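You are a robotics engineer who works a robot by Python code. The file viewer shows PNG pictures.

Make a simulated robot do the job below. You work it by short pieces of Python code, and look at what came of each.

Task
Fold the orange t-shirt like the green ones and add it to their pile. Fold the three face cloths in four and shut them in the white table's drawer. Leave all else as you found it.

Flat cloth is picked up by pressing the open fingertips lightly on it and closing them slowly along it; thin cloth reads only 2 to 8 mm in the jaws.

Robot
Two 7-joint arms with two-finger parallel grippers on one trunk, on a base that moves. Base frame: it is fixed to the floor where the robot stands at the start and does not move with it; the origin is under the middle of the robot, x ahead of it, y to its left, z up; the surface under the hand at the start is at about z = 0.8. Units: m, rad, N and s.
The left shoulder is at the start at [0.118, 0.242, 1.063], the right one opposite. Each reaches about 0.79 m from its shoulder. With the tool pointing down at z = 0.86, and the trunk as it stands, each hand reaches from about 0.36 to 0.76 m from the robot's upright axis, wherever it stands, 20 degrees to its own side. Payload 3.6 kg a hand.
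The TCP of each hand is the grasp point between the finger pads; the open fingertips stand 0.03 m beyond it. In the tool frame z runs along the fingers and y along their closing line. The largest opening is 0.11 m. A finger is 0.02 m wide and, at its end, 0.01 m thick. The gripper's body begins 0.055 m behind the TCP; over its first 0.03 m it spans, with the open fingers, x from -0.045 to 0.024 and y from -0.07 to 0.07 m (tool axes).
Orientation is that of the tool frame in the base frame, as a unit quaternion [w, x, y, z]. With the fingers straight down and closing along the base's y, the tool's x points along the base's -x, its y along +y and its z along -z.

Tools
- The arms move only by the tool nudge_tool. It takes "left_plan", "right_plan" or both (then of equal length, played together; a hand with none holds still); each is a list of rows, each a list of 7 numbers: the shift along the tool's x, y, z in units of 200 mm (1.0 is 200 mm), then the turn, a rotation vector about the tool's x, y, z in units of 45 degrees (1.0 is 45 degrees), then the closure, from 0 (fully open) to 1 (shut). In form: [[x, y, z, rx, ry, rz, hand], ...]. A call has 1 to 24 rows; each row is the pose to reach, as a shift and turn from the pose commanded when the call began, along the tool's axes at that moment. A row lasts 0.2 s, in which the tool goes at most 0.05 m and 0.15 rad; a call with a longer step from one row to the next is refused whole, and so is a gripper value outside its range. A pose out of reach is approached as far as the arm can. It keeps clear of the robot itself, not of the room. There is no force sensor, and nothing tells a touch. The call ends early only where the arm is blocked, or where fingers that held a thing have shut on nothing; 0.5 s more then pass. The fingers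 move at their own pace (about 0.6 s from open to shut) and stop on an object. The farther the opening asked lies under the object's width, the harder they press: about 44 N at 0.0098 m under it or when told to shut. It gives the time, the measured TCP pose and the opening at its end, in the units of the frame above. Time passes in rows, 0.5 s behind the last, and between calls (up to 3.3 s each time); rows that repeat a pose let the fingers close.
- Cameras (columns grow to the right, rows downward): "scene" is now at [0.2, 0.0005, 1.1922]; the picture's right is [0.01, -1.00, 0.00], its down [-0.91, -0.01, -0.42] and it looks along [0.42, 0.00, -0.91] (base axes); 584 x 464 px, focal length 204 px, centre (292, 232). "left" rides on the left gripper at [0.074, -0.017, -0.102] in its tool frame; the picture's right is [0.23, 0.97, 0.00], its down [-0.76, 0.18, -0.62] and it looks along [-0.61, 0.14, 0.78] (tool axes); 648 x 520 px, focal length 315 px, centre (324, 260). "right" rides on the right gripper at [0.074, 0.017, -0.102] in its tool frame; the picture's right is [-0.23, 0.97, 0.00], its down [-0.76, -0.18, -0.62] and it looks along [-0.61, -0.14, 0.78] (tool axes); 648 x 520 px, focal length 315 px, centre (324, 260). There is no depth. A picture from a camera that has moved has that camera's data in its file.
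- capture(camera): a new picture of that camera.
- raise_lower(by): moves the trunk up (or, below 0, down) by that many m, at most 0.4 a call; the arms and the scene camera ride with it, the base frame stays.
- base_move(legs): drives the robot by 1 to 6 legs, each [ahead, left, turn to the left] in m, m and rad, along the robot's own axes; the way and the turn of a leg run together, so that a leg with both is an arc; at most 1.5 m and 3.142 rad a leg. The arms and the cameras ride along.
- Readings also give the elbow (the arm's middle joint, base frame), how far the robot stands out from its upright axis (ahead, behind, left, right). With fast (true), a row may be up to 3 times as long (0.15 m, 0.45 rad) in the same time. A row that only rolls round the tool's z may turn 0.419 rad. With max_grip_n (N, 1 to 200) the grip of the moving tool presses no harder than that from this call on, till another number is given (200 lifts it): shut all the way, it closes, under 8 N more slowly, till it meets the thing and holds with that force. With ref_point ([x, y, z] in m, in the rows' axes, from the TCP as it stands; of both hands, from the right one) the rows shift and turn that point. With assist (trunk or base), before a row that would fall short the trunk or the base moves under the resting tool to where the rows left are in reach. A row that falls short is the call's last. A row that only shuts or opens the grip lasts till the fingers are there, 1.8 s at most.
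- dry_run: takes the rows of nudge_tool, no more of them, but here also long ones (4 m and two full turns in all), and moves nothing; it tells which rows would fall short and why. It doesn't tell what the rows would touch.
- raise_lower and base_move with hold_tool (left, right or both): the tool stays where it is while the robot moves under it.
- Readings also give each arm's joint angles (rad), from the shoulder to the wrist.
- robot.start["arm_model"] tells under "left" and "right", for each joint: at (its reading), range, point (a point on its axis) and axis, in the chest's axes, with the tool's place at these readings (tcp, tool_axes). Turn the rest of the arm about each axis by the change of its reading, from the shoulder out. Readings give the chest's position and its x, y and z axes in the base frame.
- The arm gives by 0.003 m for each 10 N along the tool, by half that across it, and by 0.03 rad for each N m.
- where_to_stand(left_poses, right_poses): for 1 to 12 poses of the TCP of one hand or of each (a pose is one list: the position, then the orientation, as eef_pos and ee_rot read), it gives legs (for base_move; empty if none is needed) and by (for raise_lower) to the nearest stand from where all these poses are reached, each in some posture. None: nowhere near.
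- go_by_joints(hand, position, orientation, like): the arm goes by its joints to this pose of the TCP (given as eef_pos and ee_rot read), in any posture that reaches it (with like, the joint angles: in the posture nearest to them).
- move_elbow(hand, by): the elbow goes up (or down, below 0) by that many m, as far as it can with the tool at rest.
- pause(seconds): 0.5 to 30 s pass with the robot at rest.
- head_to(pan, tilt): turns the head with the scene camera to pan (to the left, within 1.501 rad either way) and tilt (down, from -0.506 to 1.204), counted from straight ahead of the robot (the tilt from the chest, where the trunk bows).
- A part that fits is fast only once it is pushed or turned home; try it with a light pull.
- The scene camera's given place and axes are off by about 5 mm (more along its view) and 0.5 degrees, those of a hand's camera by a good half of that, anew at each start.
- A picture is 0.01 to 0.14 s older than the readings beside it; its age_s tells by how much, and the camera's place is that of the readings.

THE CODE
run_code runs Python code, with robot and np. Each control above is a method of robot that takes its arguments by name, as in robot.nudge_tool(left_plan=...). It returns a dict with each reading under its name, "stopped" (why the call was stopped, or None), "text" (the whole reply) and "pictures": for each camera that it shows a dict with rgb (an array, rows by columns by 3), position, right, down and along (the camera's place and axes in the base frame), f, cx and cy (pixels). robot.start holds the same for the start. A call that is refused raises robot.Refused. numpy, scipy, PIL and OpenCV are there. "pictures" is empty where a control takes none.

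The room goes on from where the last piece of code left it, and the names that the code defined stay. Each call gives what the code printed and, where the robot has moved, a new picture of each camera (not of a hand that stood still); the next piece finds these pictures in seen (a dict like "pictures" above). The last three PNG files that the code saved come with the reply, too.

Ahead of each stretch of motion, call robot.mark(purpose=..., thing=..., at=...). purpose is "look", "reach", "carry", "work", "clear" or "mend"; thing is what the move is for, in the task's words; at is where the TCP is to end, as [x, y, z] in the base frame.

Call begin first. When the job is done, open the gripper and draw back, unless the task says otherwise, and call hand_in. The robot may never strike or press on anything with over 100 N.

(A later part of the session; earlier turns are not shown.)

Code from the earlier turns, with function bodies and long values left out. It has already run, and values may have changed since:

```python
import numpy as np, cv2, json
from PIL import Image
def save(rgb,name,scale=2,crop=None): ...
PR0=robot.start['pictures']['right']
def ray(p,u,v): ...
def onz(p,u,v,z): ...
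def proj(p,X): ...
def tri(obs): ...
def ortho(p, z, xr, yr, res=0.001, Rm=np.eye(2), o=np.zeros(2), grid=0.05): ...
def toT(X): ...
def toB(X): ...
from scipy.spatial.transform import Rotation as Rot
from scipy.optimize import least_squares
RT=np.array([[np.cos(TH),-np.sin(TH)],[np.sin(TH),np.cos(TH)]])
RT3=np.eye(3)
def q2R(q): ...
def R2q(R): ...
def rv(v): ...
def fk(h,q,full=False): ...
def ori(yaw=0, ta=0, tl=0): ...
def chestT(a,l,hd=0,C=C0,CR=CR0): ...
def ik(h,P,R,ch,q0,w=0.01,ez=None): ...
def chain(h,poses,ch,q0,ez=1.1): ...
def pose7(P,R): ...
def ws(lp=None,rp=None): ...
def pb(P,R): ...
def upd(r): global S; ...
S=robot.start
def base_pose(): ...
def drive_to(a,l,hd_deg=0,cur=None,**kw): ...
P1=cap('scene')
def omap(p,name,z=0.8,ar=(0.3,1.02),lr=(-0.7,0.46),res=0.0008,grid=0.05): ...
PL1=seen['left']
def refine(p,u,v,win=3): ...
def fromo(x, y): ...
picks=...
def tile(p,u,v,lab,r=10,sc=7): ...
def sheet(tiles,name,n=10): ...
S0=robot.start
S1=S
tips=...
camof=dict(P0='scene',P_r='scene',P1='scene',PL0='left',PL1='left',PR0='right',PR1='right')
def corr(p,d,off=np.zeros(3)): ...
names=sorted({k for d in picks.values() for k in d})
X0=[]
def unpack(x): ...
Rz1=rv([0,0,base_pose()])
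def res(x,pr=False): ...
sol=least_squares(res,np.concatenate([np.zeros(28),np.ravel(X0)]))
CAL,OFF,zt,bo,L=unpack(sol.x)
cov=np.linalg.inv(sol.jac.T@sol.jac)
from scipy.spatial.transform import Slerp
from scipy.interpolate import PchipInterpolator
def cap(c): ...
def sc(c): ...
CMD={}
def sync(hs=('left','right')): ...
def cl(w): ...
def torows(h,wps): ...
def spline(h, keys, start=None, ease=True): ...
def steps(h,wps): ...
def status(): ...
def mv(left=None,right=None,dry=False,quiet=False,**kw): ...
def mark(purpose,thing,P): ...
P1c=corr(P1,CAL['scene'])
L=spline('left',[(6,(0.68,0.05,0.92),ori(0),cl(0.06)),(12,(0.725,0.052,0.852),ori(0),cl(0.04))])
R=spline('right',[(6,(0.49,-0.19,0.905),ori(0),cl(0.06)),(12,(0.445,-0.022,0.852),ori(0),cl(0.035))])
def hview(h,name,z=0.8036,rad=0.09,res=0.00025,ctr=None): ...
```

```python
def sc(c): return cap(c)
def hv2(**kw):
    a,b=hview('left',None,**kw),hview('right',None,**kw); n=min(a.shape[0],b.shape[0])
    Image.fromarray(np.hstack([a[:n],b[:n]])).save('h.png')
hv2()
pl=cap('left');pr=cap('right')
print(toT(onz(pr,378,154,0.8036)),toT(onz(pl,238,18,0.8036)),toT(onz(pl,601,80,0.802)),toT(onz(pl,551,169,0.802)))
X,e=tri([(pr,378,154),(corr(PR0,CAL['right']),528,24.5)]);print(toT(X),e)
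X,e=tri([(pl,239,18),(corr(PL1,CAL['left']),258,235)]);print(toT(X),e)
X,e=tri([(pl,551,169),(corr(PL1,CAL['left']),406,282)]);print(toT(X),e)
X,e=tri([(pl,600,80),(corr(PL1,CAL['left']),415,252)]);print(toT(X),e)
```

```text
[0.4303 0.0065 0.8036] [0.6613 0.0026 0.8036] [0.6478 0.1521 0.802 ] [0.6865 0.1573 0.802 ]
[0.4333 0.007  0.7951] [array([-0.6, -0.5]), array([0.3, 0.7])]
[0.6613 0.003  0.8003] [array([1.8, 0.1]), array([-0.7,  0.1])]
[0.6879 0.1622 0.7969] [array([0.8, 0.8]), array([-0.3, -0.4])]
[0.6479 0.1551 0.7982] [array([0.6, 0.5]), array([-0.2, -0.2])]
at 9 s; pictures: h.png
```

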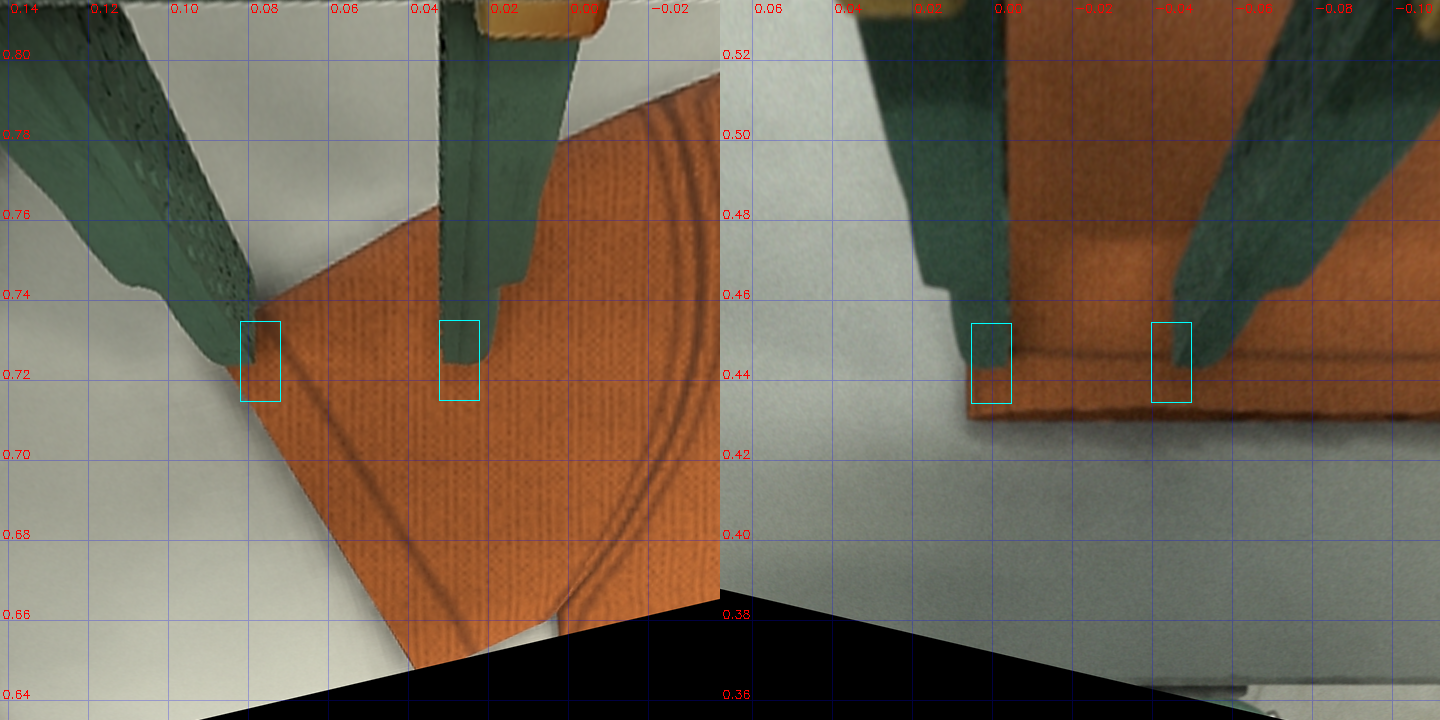

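```python
L=spline('left',[(4,(0.725,0.052,0.828),ori(0),cl(0.04))])
R=spline('right',[(4,(0.445,-0.022,0.826),ori(0),cl(0.035))])
r=mv(L,R)
```

```text
left P [0.7244 0.0517 0.8323] dev mm [-0.6 -0.3  4.3] rot dev [-0.4  0.1  0.1] w 0.0399 q [1.637, 0.557, -1.367, 1.412, 2.04, -1.991, 1.485] elb [0.51 0.25 1.01]
right P [ 0.4445 -0.0218  0.8286] dev mm [-0.5  0.2  2.6] rot dev [0.2 0.  0.1] w 0.035 q [1.859, -0.183, -1.719, 1.813, -2.115, 1.703, -1.663] elb [ 0.54 -0.29  1.06]
t 9.7 stopped None chest [ 0.2152 -0.1379  1.0685]
at 10 s; pictures: scene, right, left
```

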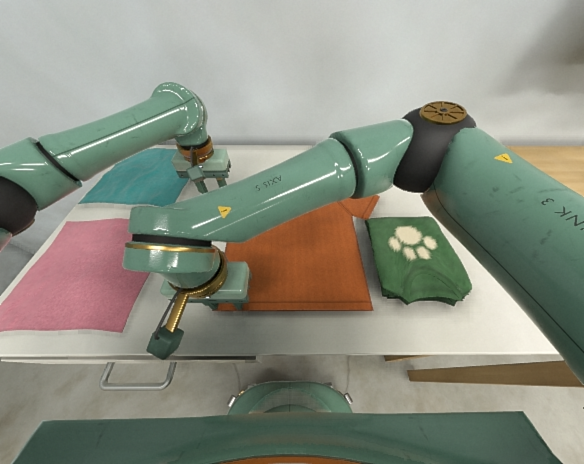

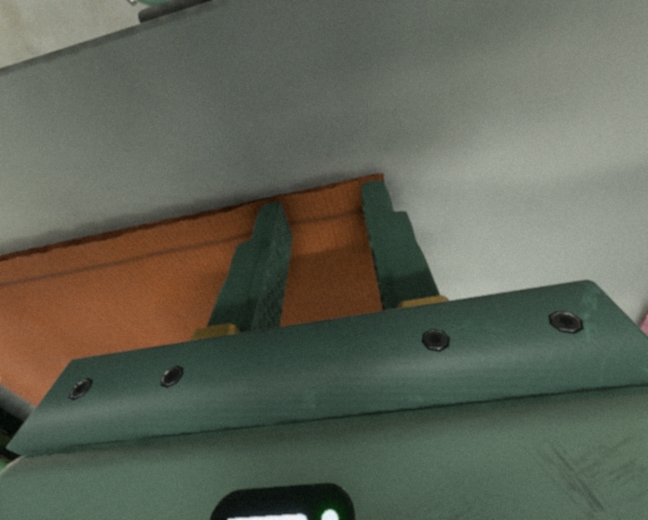

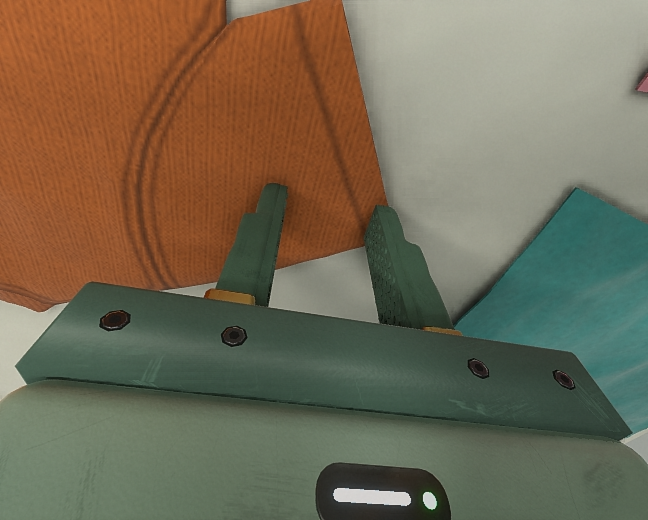

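```python
def pinch(h,dirT,z=None,n=7,keep=1.0,hold=2):
    # close slowly; TCP shifts along dirT (unit, toward the finger that stays) by half the opening
    P,R,g=CMD[h]; w0=(1-g)*0.11; out=[]; P=P.copy()
    if z is not None: P[2]=z
    d=np.array(list(dirT)+[0.0])
    for i in range(1,n+1):
        w=w0*(1-i/n)
        out.append((P+d*keep*(w0-max(w,0.005))/2,R,cl(w)))
    return out+[out[-1]]*hold
mark("reach","orange t-shirt (left sleeve and hem corner)",(0.725,0.035,0.831))
r=mv(pinch('left',(0,-1),0.830),pinch('right',(0,-1),0.8262))
```

```text
left P [0.7236 0.0343 0.8325] dev mm [-1.4 -0.2  2.5] rot dev [-0.3 -0.3 -0. ] w 0.0033 q [1.646, 0.52, -1.377, 1.41, 2.039, -1.988, 1.518] elb [0.51 0.24 1.01]
right P [ 0.444  -0.0362  0.8286] dev mm [-1.   0.8  2.4] rot dev [-0.   0.2  0.2] w 0.0056 q [1.864, -0.141, -1.721, 1.868, -2.115, 1.702, -1.651] elb [ 0.54 -0.31  1.06]
t 16.8 stopped None chest [ 0.2156 -0.1377  1.0682]
at 17 s; pictures: scene, right, left
```

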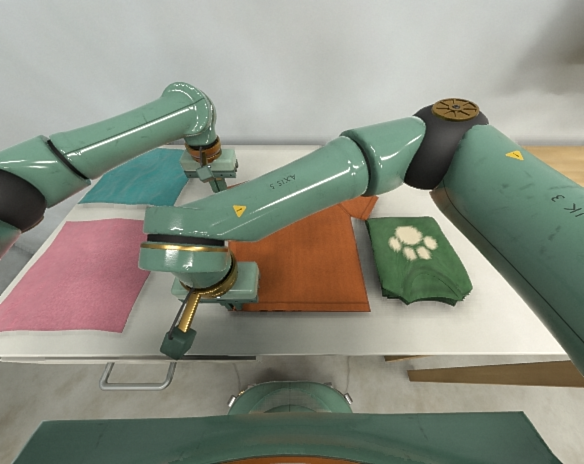

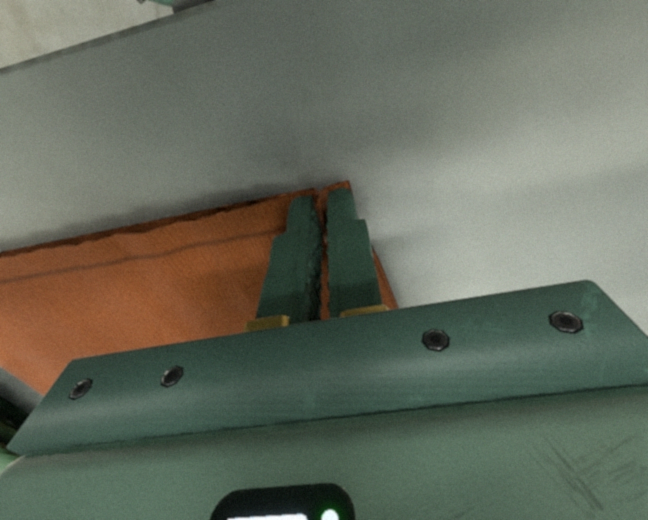

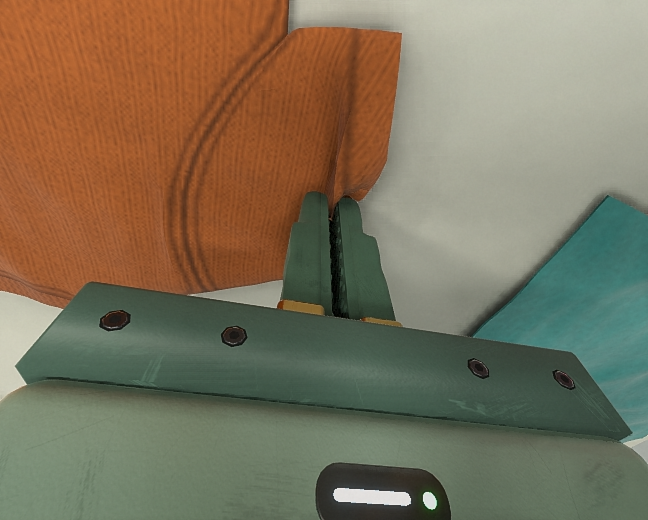

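```python
hv2()
omap(cap('scene'),'o0.png',z=0.8036,ar=(0.38,0.88),lr=(-0.52,0.16),res=0.0006,grid=0.02)
def arc(h,Pend,hgt,Rend,n,s0=0.0):
    P,R,g=CMD[h];Pend=np.array(Pend,float)
    tip0=P+R[:,2]*0.03
    sl=Slerp([0,1],Rot.from_matrix([R,Rend]));out=[]
    for i in range(1,n+1):
        u=i/n; u=u*0.6+0.4*(3*u*u-2*u**3)
        s=0.65*(1-np.cos(np.pi*u))/2+0.35*u
        tip=tip0+(Pend-tip0)*s; tip[2]+=hgt*np.sin(np.pi*u)
        Ri=sl(u).as_matrix()
        out.append((tip-Ri[:,2]*0.03,Ri,g))
    return out
L=arc('left',(0.725,-0.142,0.820),0.06,ori(0,0,25),14)
R=arc('right',(0.445,-0.084,0.814),0.012,ori(0,0,30),14)
mv(L,R,dry=True)
```

```text
left 14 max step [0.022 0.037]
right 14 max step [0.007 0.045]
right hand would fall short: row 7, 8, 9, 10, 11, 12, 13, 14 (row 7: the arm would meet the robot's body; short by 0.008 m and 0.052 rad; the last pose is in reach with the trunk moved by 0.05 m; with assist the robot looks for a place from which the rows are in reach)
at 17 s; pictures: scene, h.png, o0.png
```

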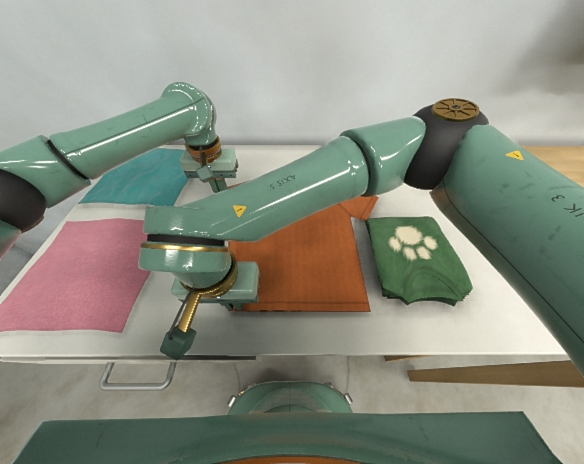

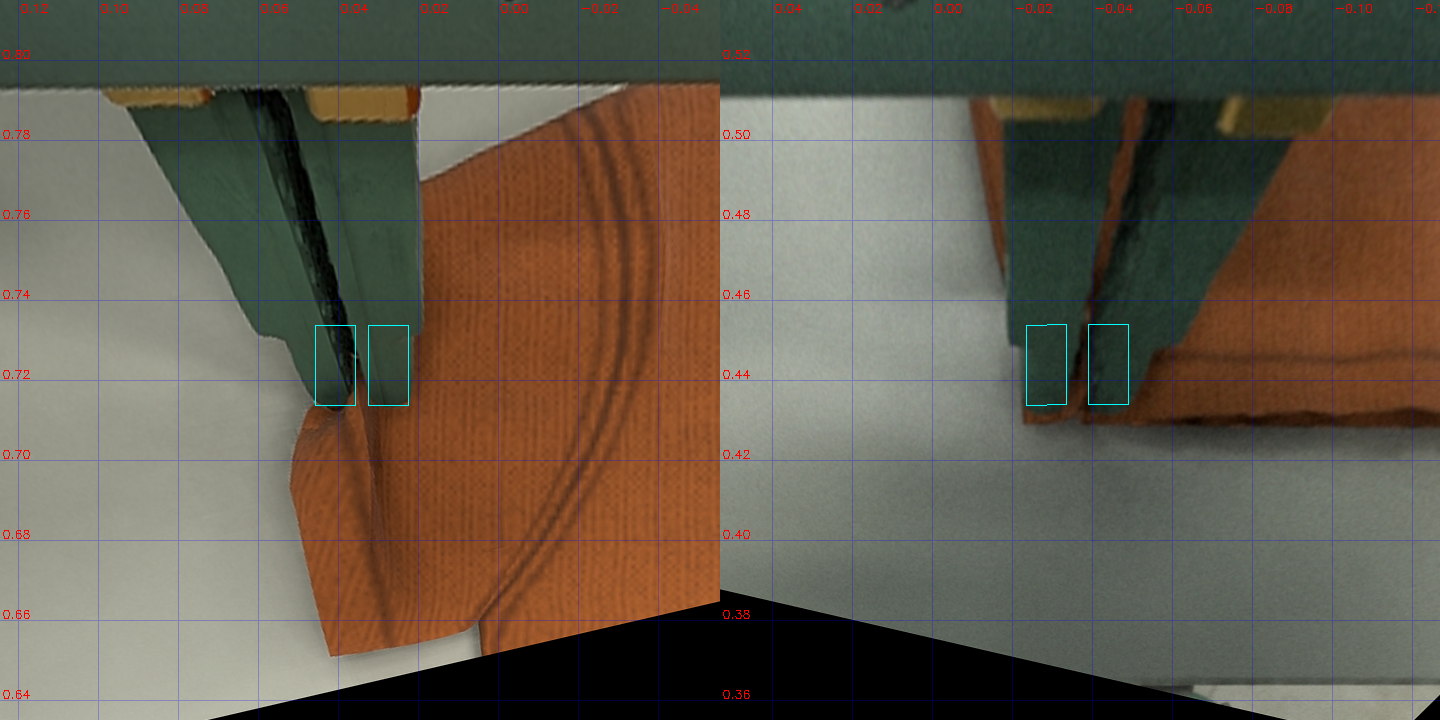

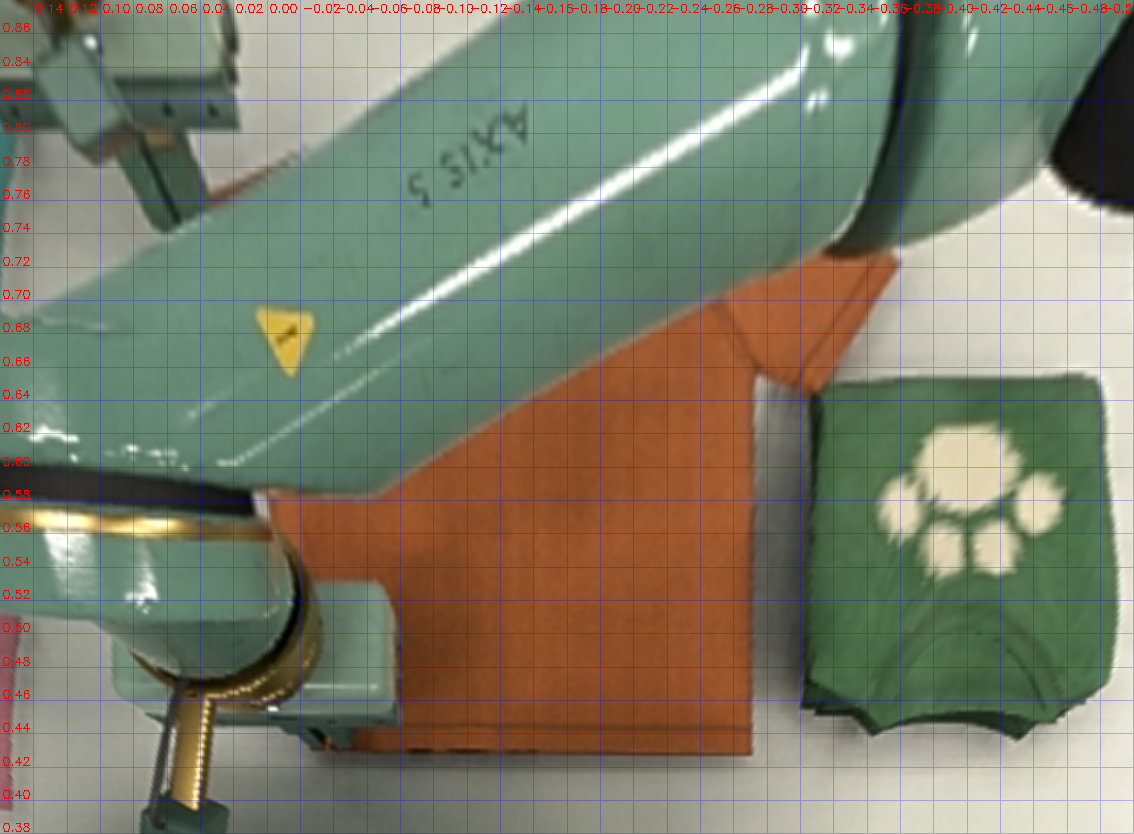

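```python
L=arc('left',(0.725,-0.138,0.820),0.06,ori(0,0,25),14)
for o in((0,-12,28),(0,-20,28),(0,0,10)):
    R=arc('right',(0.445,-0.080,0.815),0.012,ori(*o),14)
    print(o);mv(L,R,dry=True)
```

```text
(0, -12, 28)
left 14 max step [0.022 0.037]
right 14 max step [0.007 0.045]
every row is in reach
(0, -20, 28)
left 14 max step [0.022 0.037]
right 14 max step [0.007 0.051]
every row is in reach
(0, 0, 10)
left 14 max step [0.022 0.037]
right 14 max step [0.006 0.015]
right hand would fall short: row 10, 11, 12, 13, 14 (row 10: the arm would meet the robot's body; short by 0.004 m and 0.017 rad; the last pose is in reach with the trunk moved by 0.05 m; with assist the robot looks for a place from which the rows are in reach)
at 17 s; pictures: scene
```

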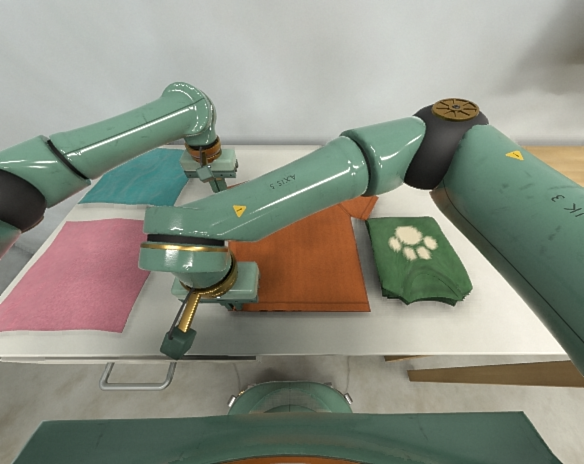

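```python
R=arc('right',(0.445,-0.080,0.816),0.014,ori(0,-12,28),14)
mark("work","orange t-shirt (fold left side in)",L[-1][0])
r=mv(L,R)
hv2()
```

```text
left P [ 0.7244 -0.1503  0.8484] dev mm [-0.6  0.3  1.2] rot dev [-0.2  0.   0. ] w 0.003 q [1.801, -0.346, -1.691, 0.534, 2.187, -2.281, 1.684] elb [ 0.52 -0.03  1.05]
right P [ 0.4502 -0.0942  0.8424] dev mm [-0.8 -0.2  0.5] rot dev [0.1 0.  0.1] w 0.0033 q [1.58, 0.387, -1.524, 2.203, -2.091, 1.354, -1.742] elb [ 0.53 -0.47  0.98]
t 20.1 stopped None chest [ 0.2161 -0.1377  1.0677]
at 20 s; pictures: scene, right, left, h.png
```

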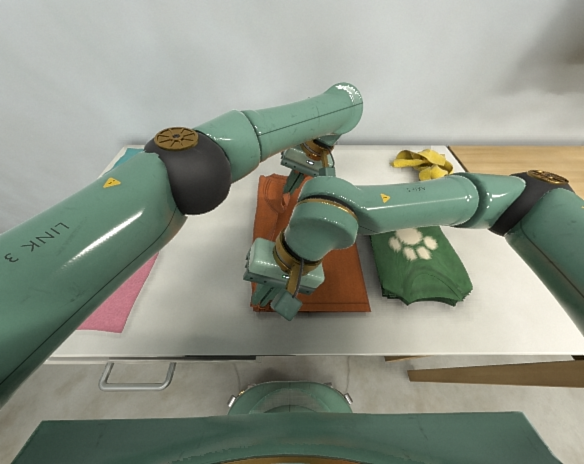

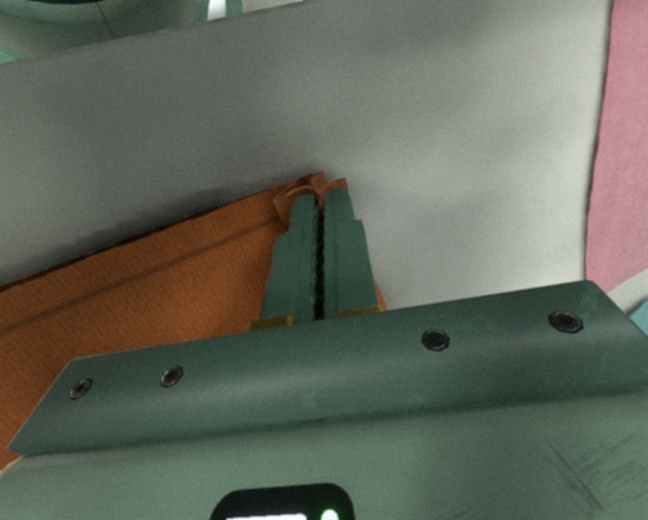

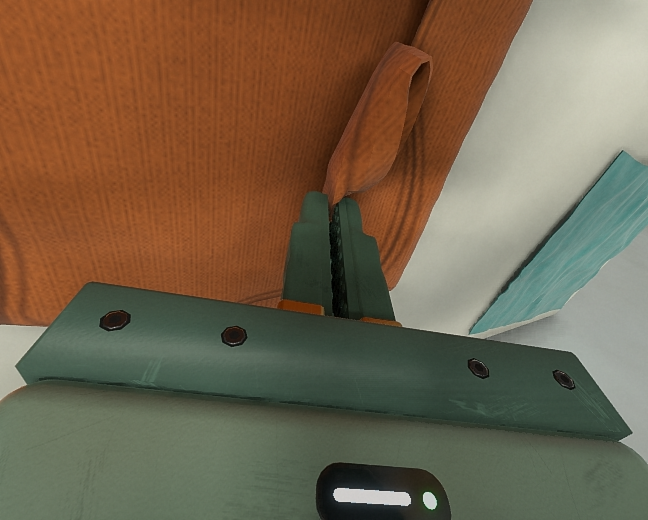

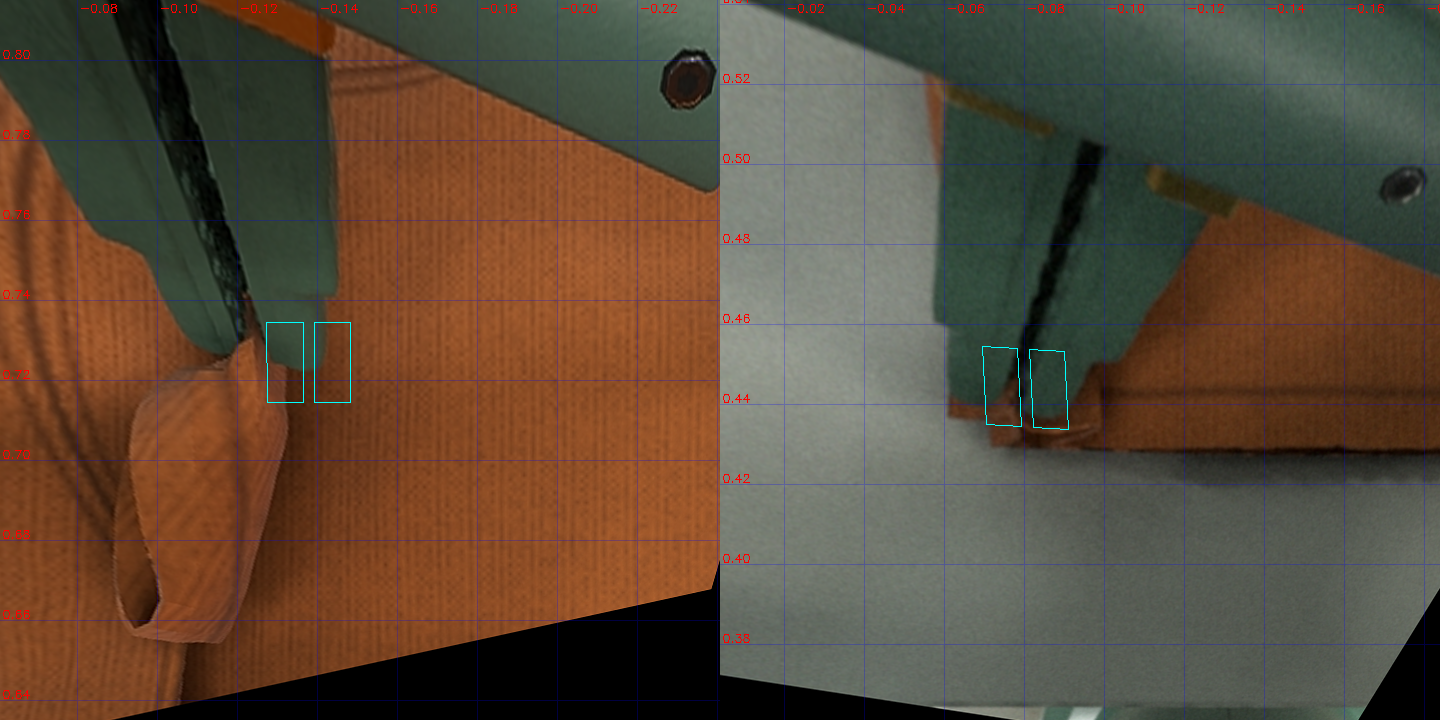

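```python
save(cap('right')['rgb'],'a.png',6,(230,130,430,330))
save(cap('scene')['rgb'],'b.png',6,(220,150,400,330))
omap(cap('left'),'o0.png',z=0.806,ar=(0.5,0.86),lr=(-0.3,0.05),res=0.0004,grid=0.02)
```

```text
at 21 s; pictures: a.png, b.png, o0.png
```

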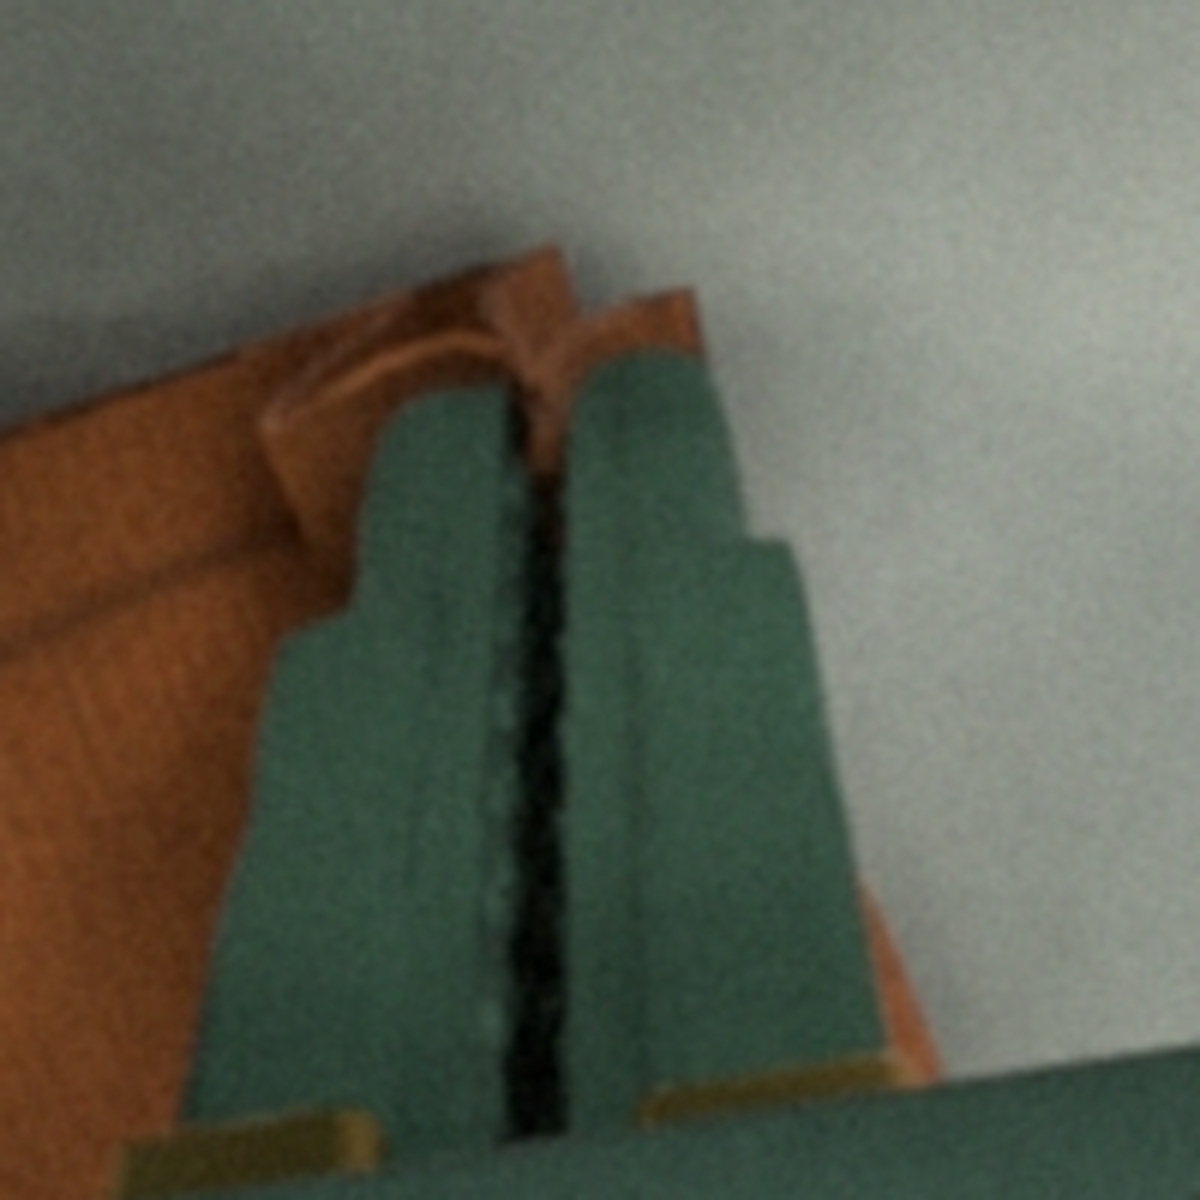

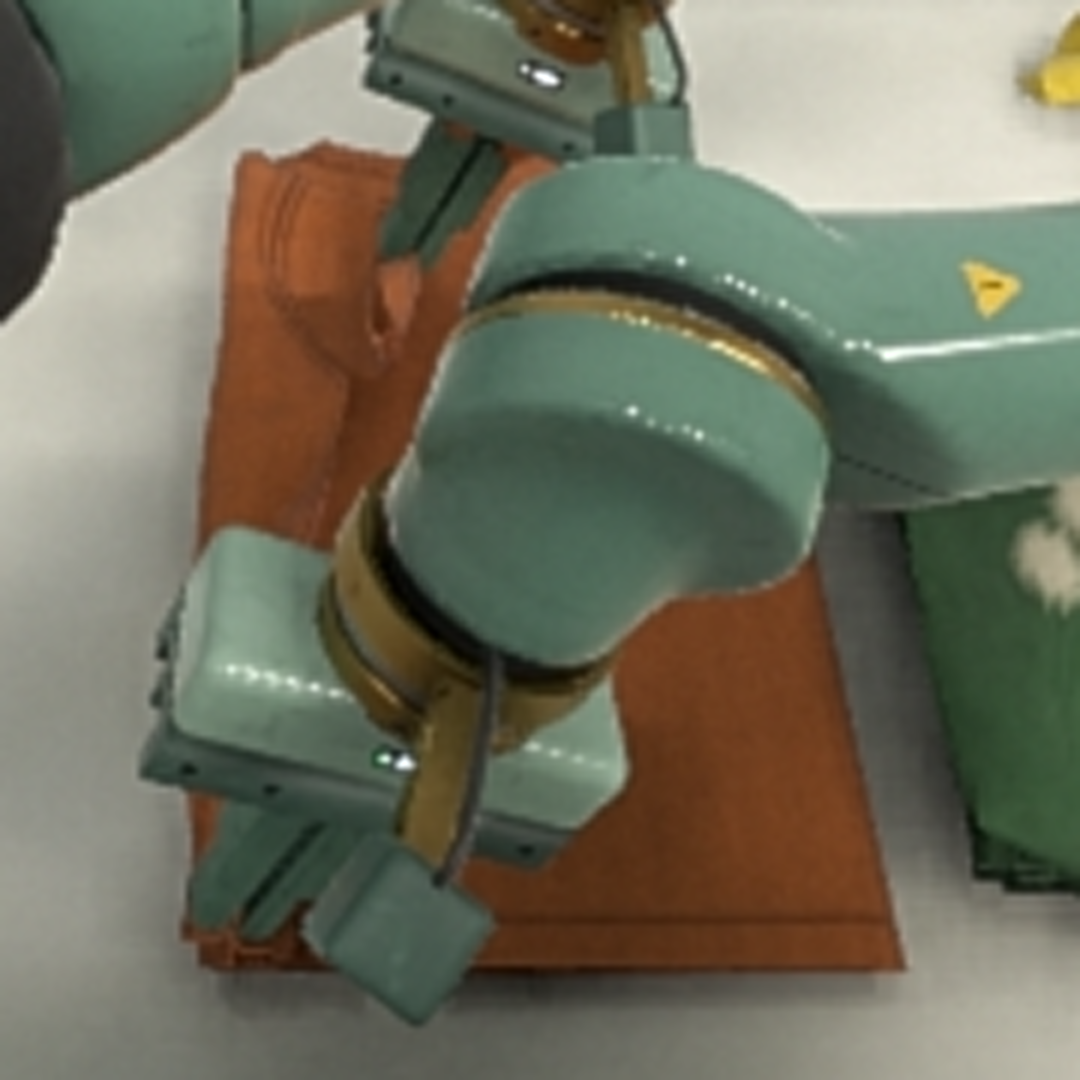

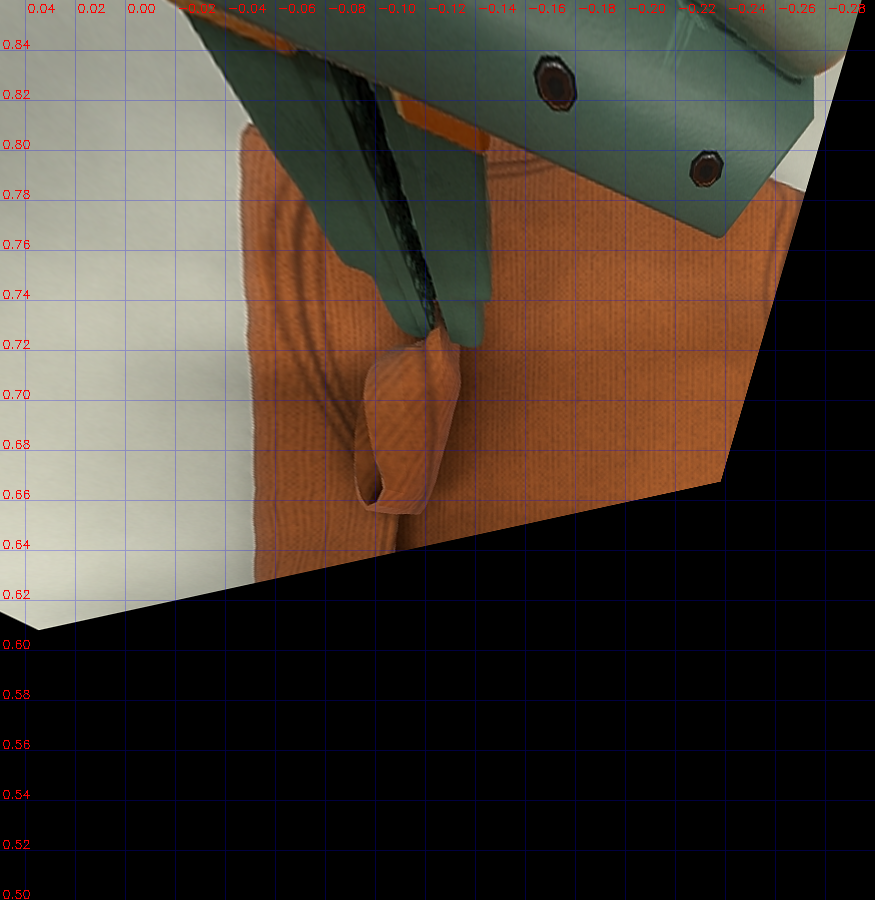

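```python
def tcp(tip,R): return np.array(tip,float)-R[:,2]*0.03
def key(i,tip,o,w):
    R=ori(*o) if not isinstance(o,np.ndarray) else o
    return (i,tcp(tip,R),R,cl(w))
L=spline('left',[key(4,(0.725,-0.155,0.818),(0,0,15),0),key(7,(0.725,-0.160,0.820),(0,0,10),0.03)])
R=spline('right',[key(2,(0.445,-0.097,0.822),(0,-12,34),0),key(4,(0.445,-0.112,0.815),(0,-12,40),0),key(7,(0.445,-0.124,0.824),(0,-12,40),0.025)])
d=mv(L,R,dry=True)
if 'every row is in reach' in d['text']:
    mark("work","orange t-shirt (fold left side in)",L[-1][0])
    r=mv(L,R); hv2()
```

```text
left 7 max step [0.004 0.044]
right 7 max step [0.011 0.052]
every row is in reach
left P [ 0.7248 -0.1652  0.851 ] dev mm [-0.2  0.   1.5] rot dev [-0.1 -0.  -0.1] w 0.03 q [1.805, -0.175, -1.58, 0.792, 2.142, -2.072, 1.66] elb [0.54 0.02 1.05]
right P [ 0.45   -0.1436  0.8465] dev mm [-0.7 -0.4  0.1] rot dev [-0.  -0.2  0.1] w 0.0248 q [1.442, 0.681, -1.447, 2.353, -2.028, 1.157, -1.868] elb [ 0.48 -0.55  0.96]
t 22.4 stopped None chest [ 0.2162 -0.138   1.0676]
at 22 s; pictures: scene, right, left, h.png
```

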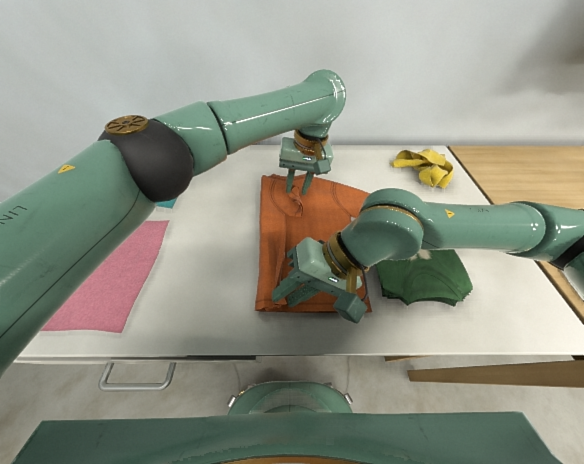

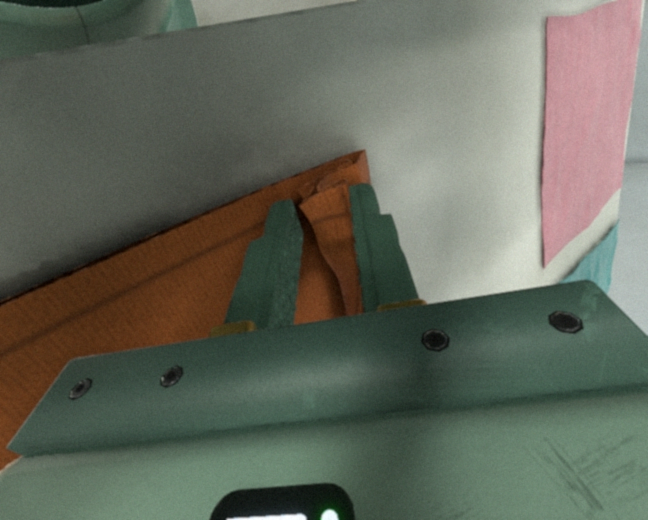

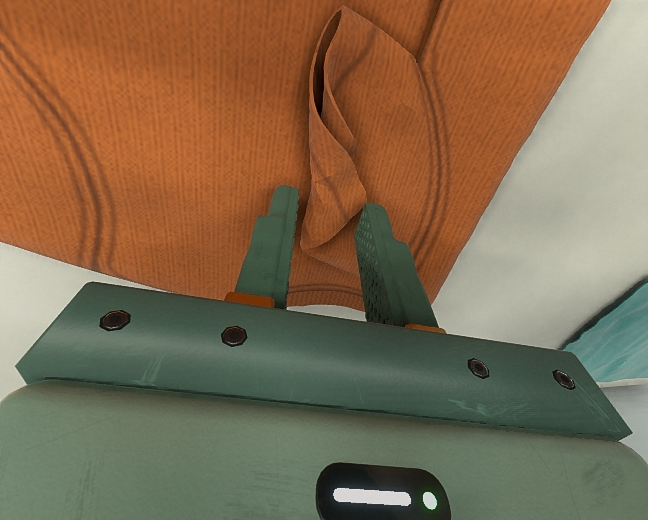

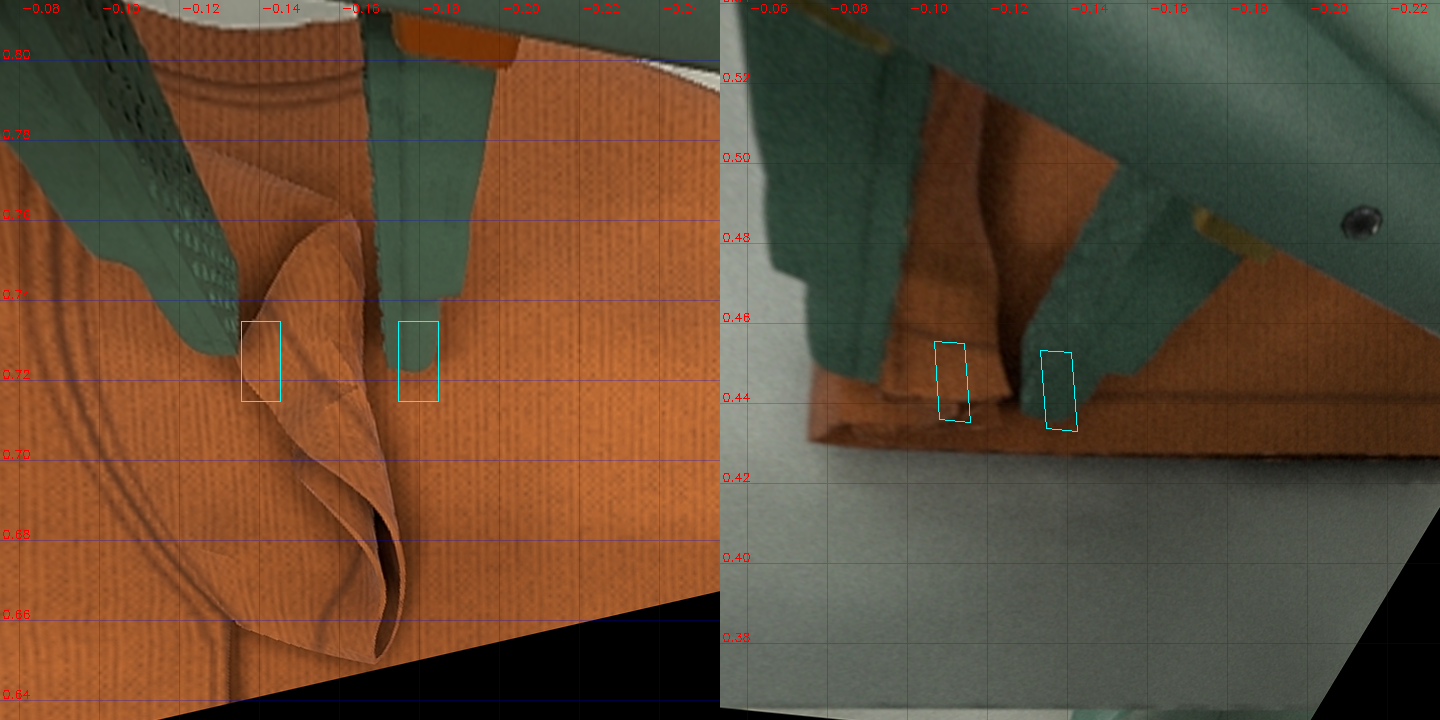

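```python
L=spline('left',[key(2,(0.722,-0.166,0.813),(0,0,3),0.03),key(6,(0.722,-0.215,0.813),(0,0,-8),0.03),key(11,(0.69,-0.20,0.90),(0,0,-5),0.03)])
R=spline('right',[key(2,(0.447,-0.133,0.816),(0,-12,25),0.025),key(6,(0.452,-0.185,0.816),(0,-12,8),0.025),key(11,(0.50,-0.31,0.88),(-20,-6,0),0.03)])
d=mv(L,R,dry=True)
if 'every row is in reach' in d['text']:
    mark("work","orange t-shirt (smooth the folded-in side)",L[5][0])
    r=mv(L,R)
    omap(cap('scene'),'o0.png',z=0.805,ar=(0.38,0.88),lr=(-0.52,0.16),res=0.0006,grid=0.02)
    omap(cap('left'),'o1.png',z=0.806,ar=(0.4,0.86),lr=(-0.42,0.05),res=0.0005,grid=0.02)
```

```text
left 11 max step [0.026 0.061]
right 11 max step [0.037 0.131]
every row is in reach
left P [ 0.6896 -0.1977  0.931 ] dev mm [-0.4 -0.3  1.1] rot dev [ 0.  0. -0.] w 0.03 q [1.902, -0.028, -1.447, 1.119, 2.257, -1.986, 1.803] elb [0.54 0.07 1.08]
right P [ 0.5031 -0.3102  0.9102] dev mm [ 0.  -0.2  0.4] rot dev [ 0.2  0.1 -0.1] w 0.0307 q [2.039, 0.846, -1.639, 2.304, -1.923, 1.883, -1.944] elb [ 0.46 -0.59  1.1 ]
t 25.3 stopped None chest [ 0.2161 -0.138   1.0676]
at 25 s; pictures: scene, right, left, o0.png, o1.png
```

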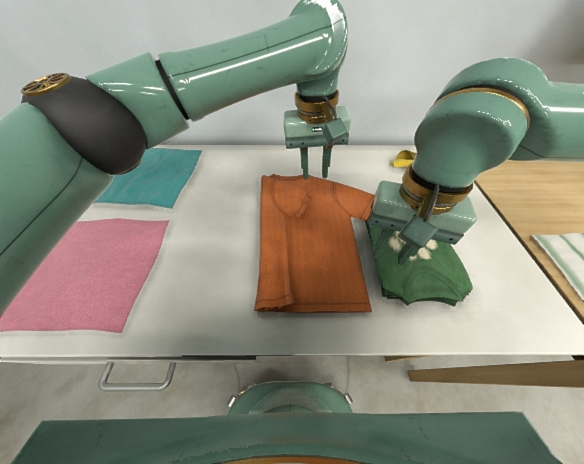

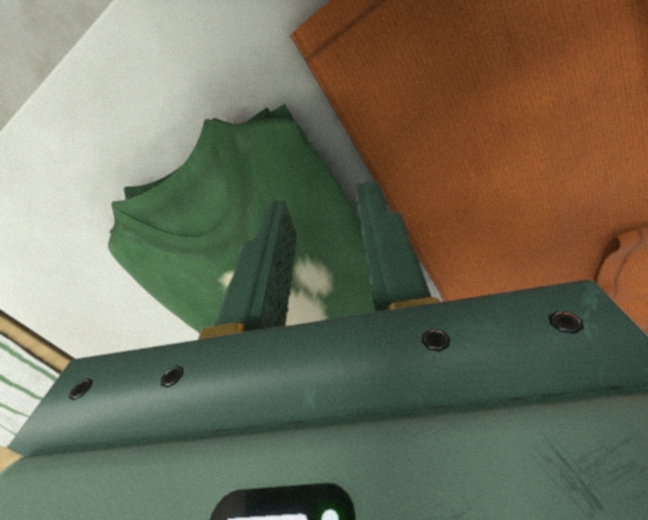

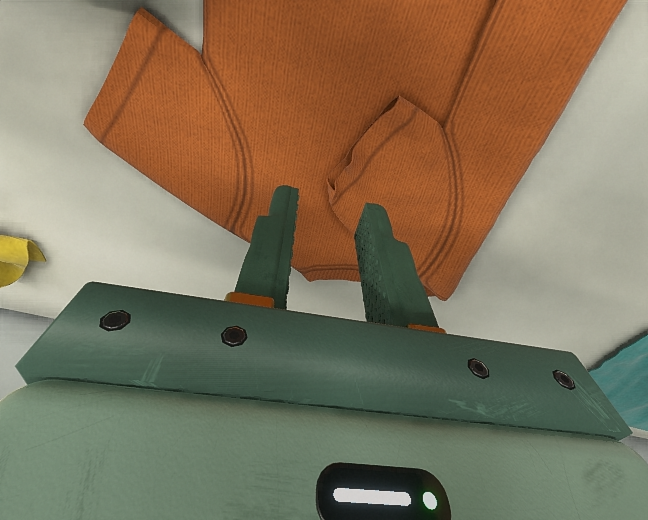

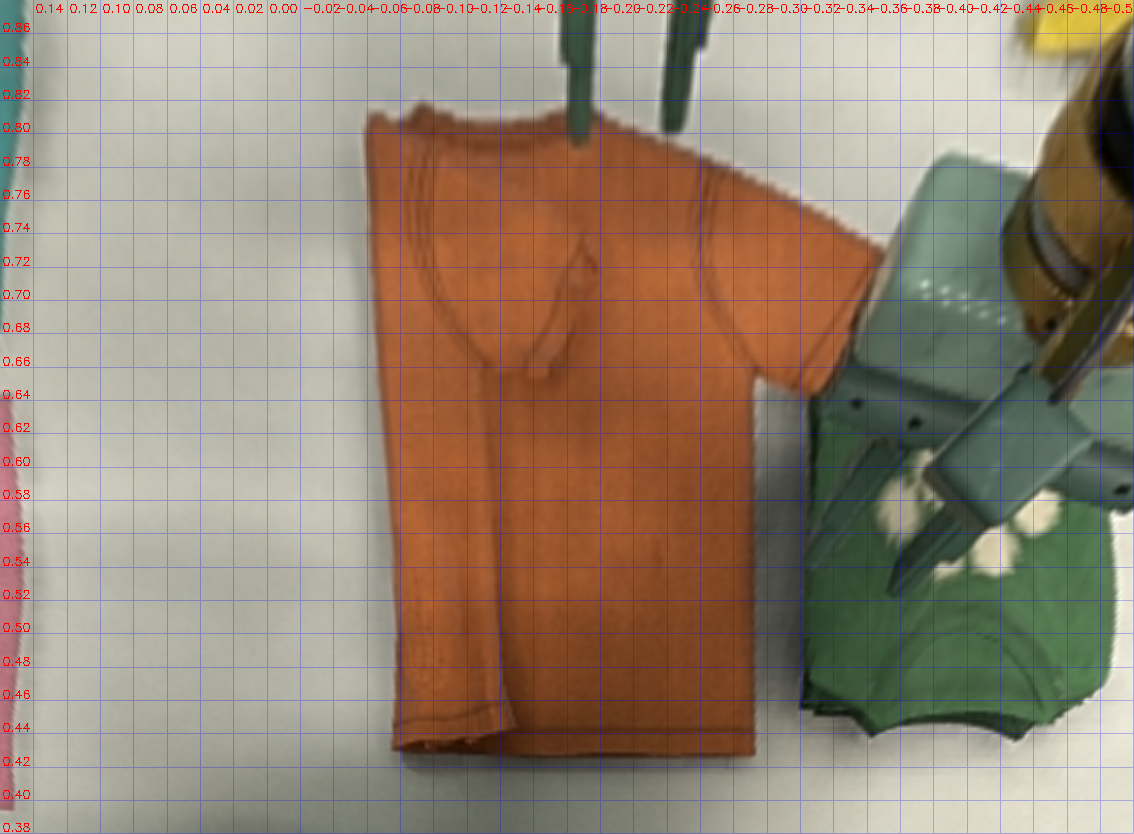

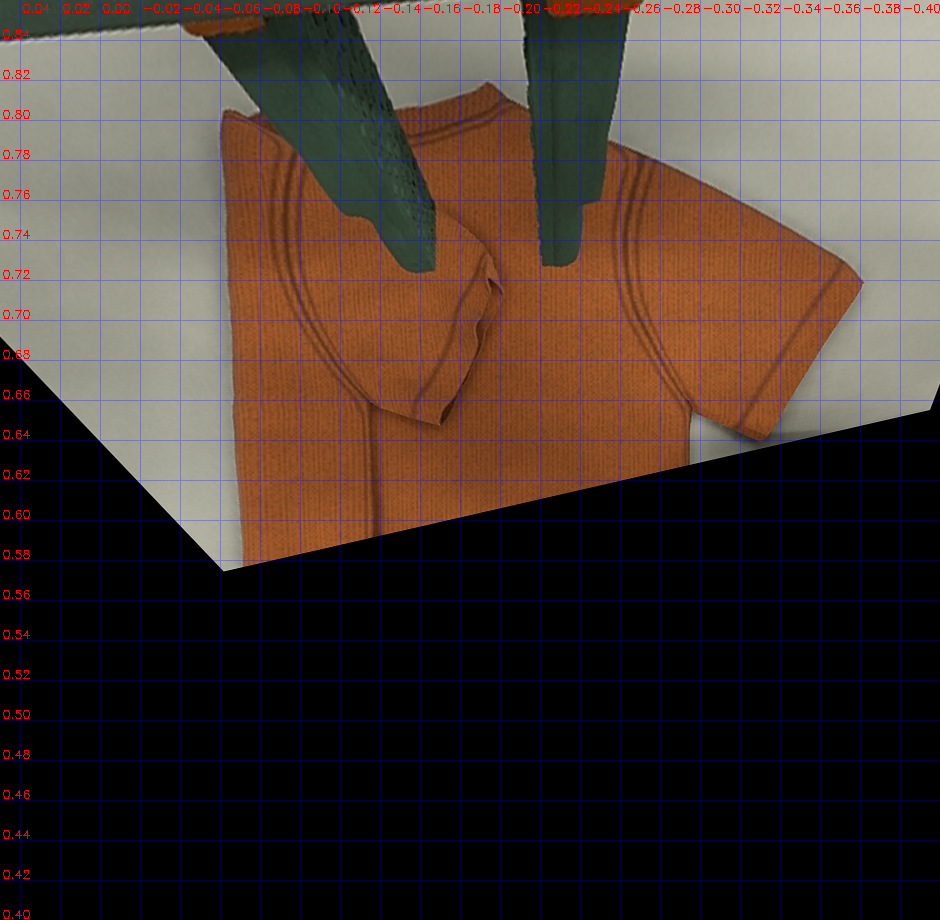

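```python
L=spline('left',[key(7,(0.60,-0.15,0.89),(0,0,0),0.03),key(14,(0.48,-0.18,0.87),(0,0,0),0.027),key(21,(0.444,-0.2715,0.822),(0,0,0),0.027)])
R=spline('right',[key(7,(0.58,-0.39,0.885),(-75,0,0),0.03),key(14,(0.69,-0.385,0.875),(-130,0,0),0.033),key(21,(0.720,-0.350,0.822),(-180,0,0),0.033)])
d=mv(L,R,dry=True)
if 'every row is in reach' in d['text']:
    mark("reach","orange t-shirt (right sleeve and hem corner)",R[-1][0])
    r=mv(L,R); hv2()
```

```text
left 21 max step [0.021 0.012]
right 21 max step [0.02  0.138]
every row is in reach
left P [ 0.4435 -0.2721  0.853 ] dev mm [-0.5 -0.6  1. ] rot dev [-0.1 -0.  -0. ] w 0.0271 q [1.883, -0.237, -1.656, 1.747, 2.136, -1.773, 2.531] elb [0.53 0.   1.07]
right P [ 0.7192 -0.3499  0.8533] dev mm [-0.8  0.1  1.3] rot dev [ 0.2  0.3 -0. ] w 0.0337 q [1.733, 0.639, -1.457, 1.464, -2.304, 1.96, 0.18] elb [ 0.5  -0.54  1.04]
t 30.5 stopped None chest [ 0.2157 -0.1379  1.0685]
at 31 s; pictures: scene, right, left, h.png
```

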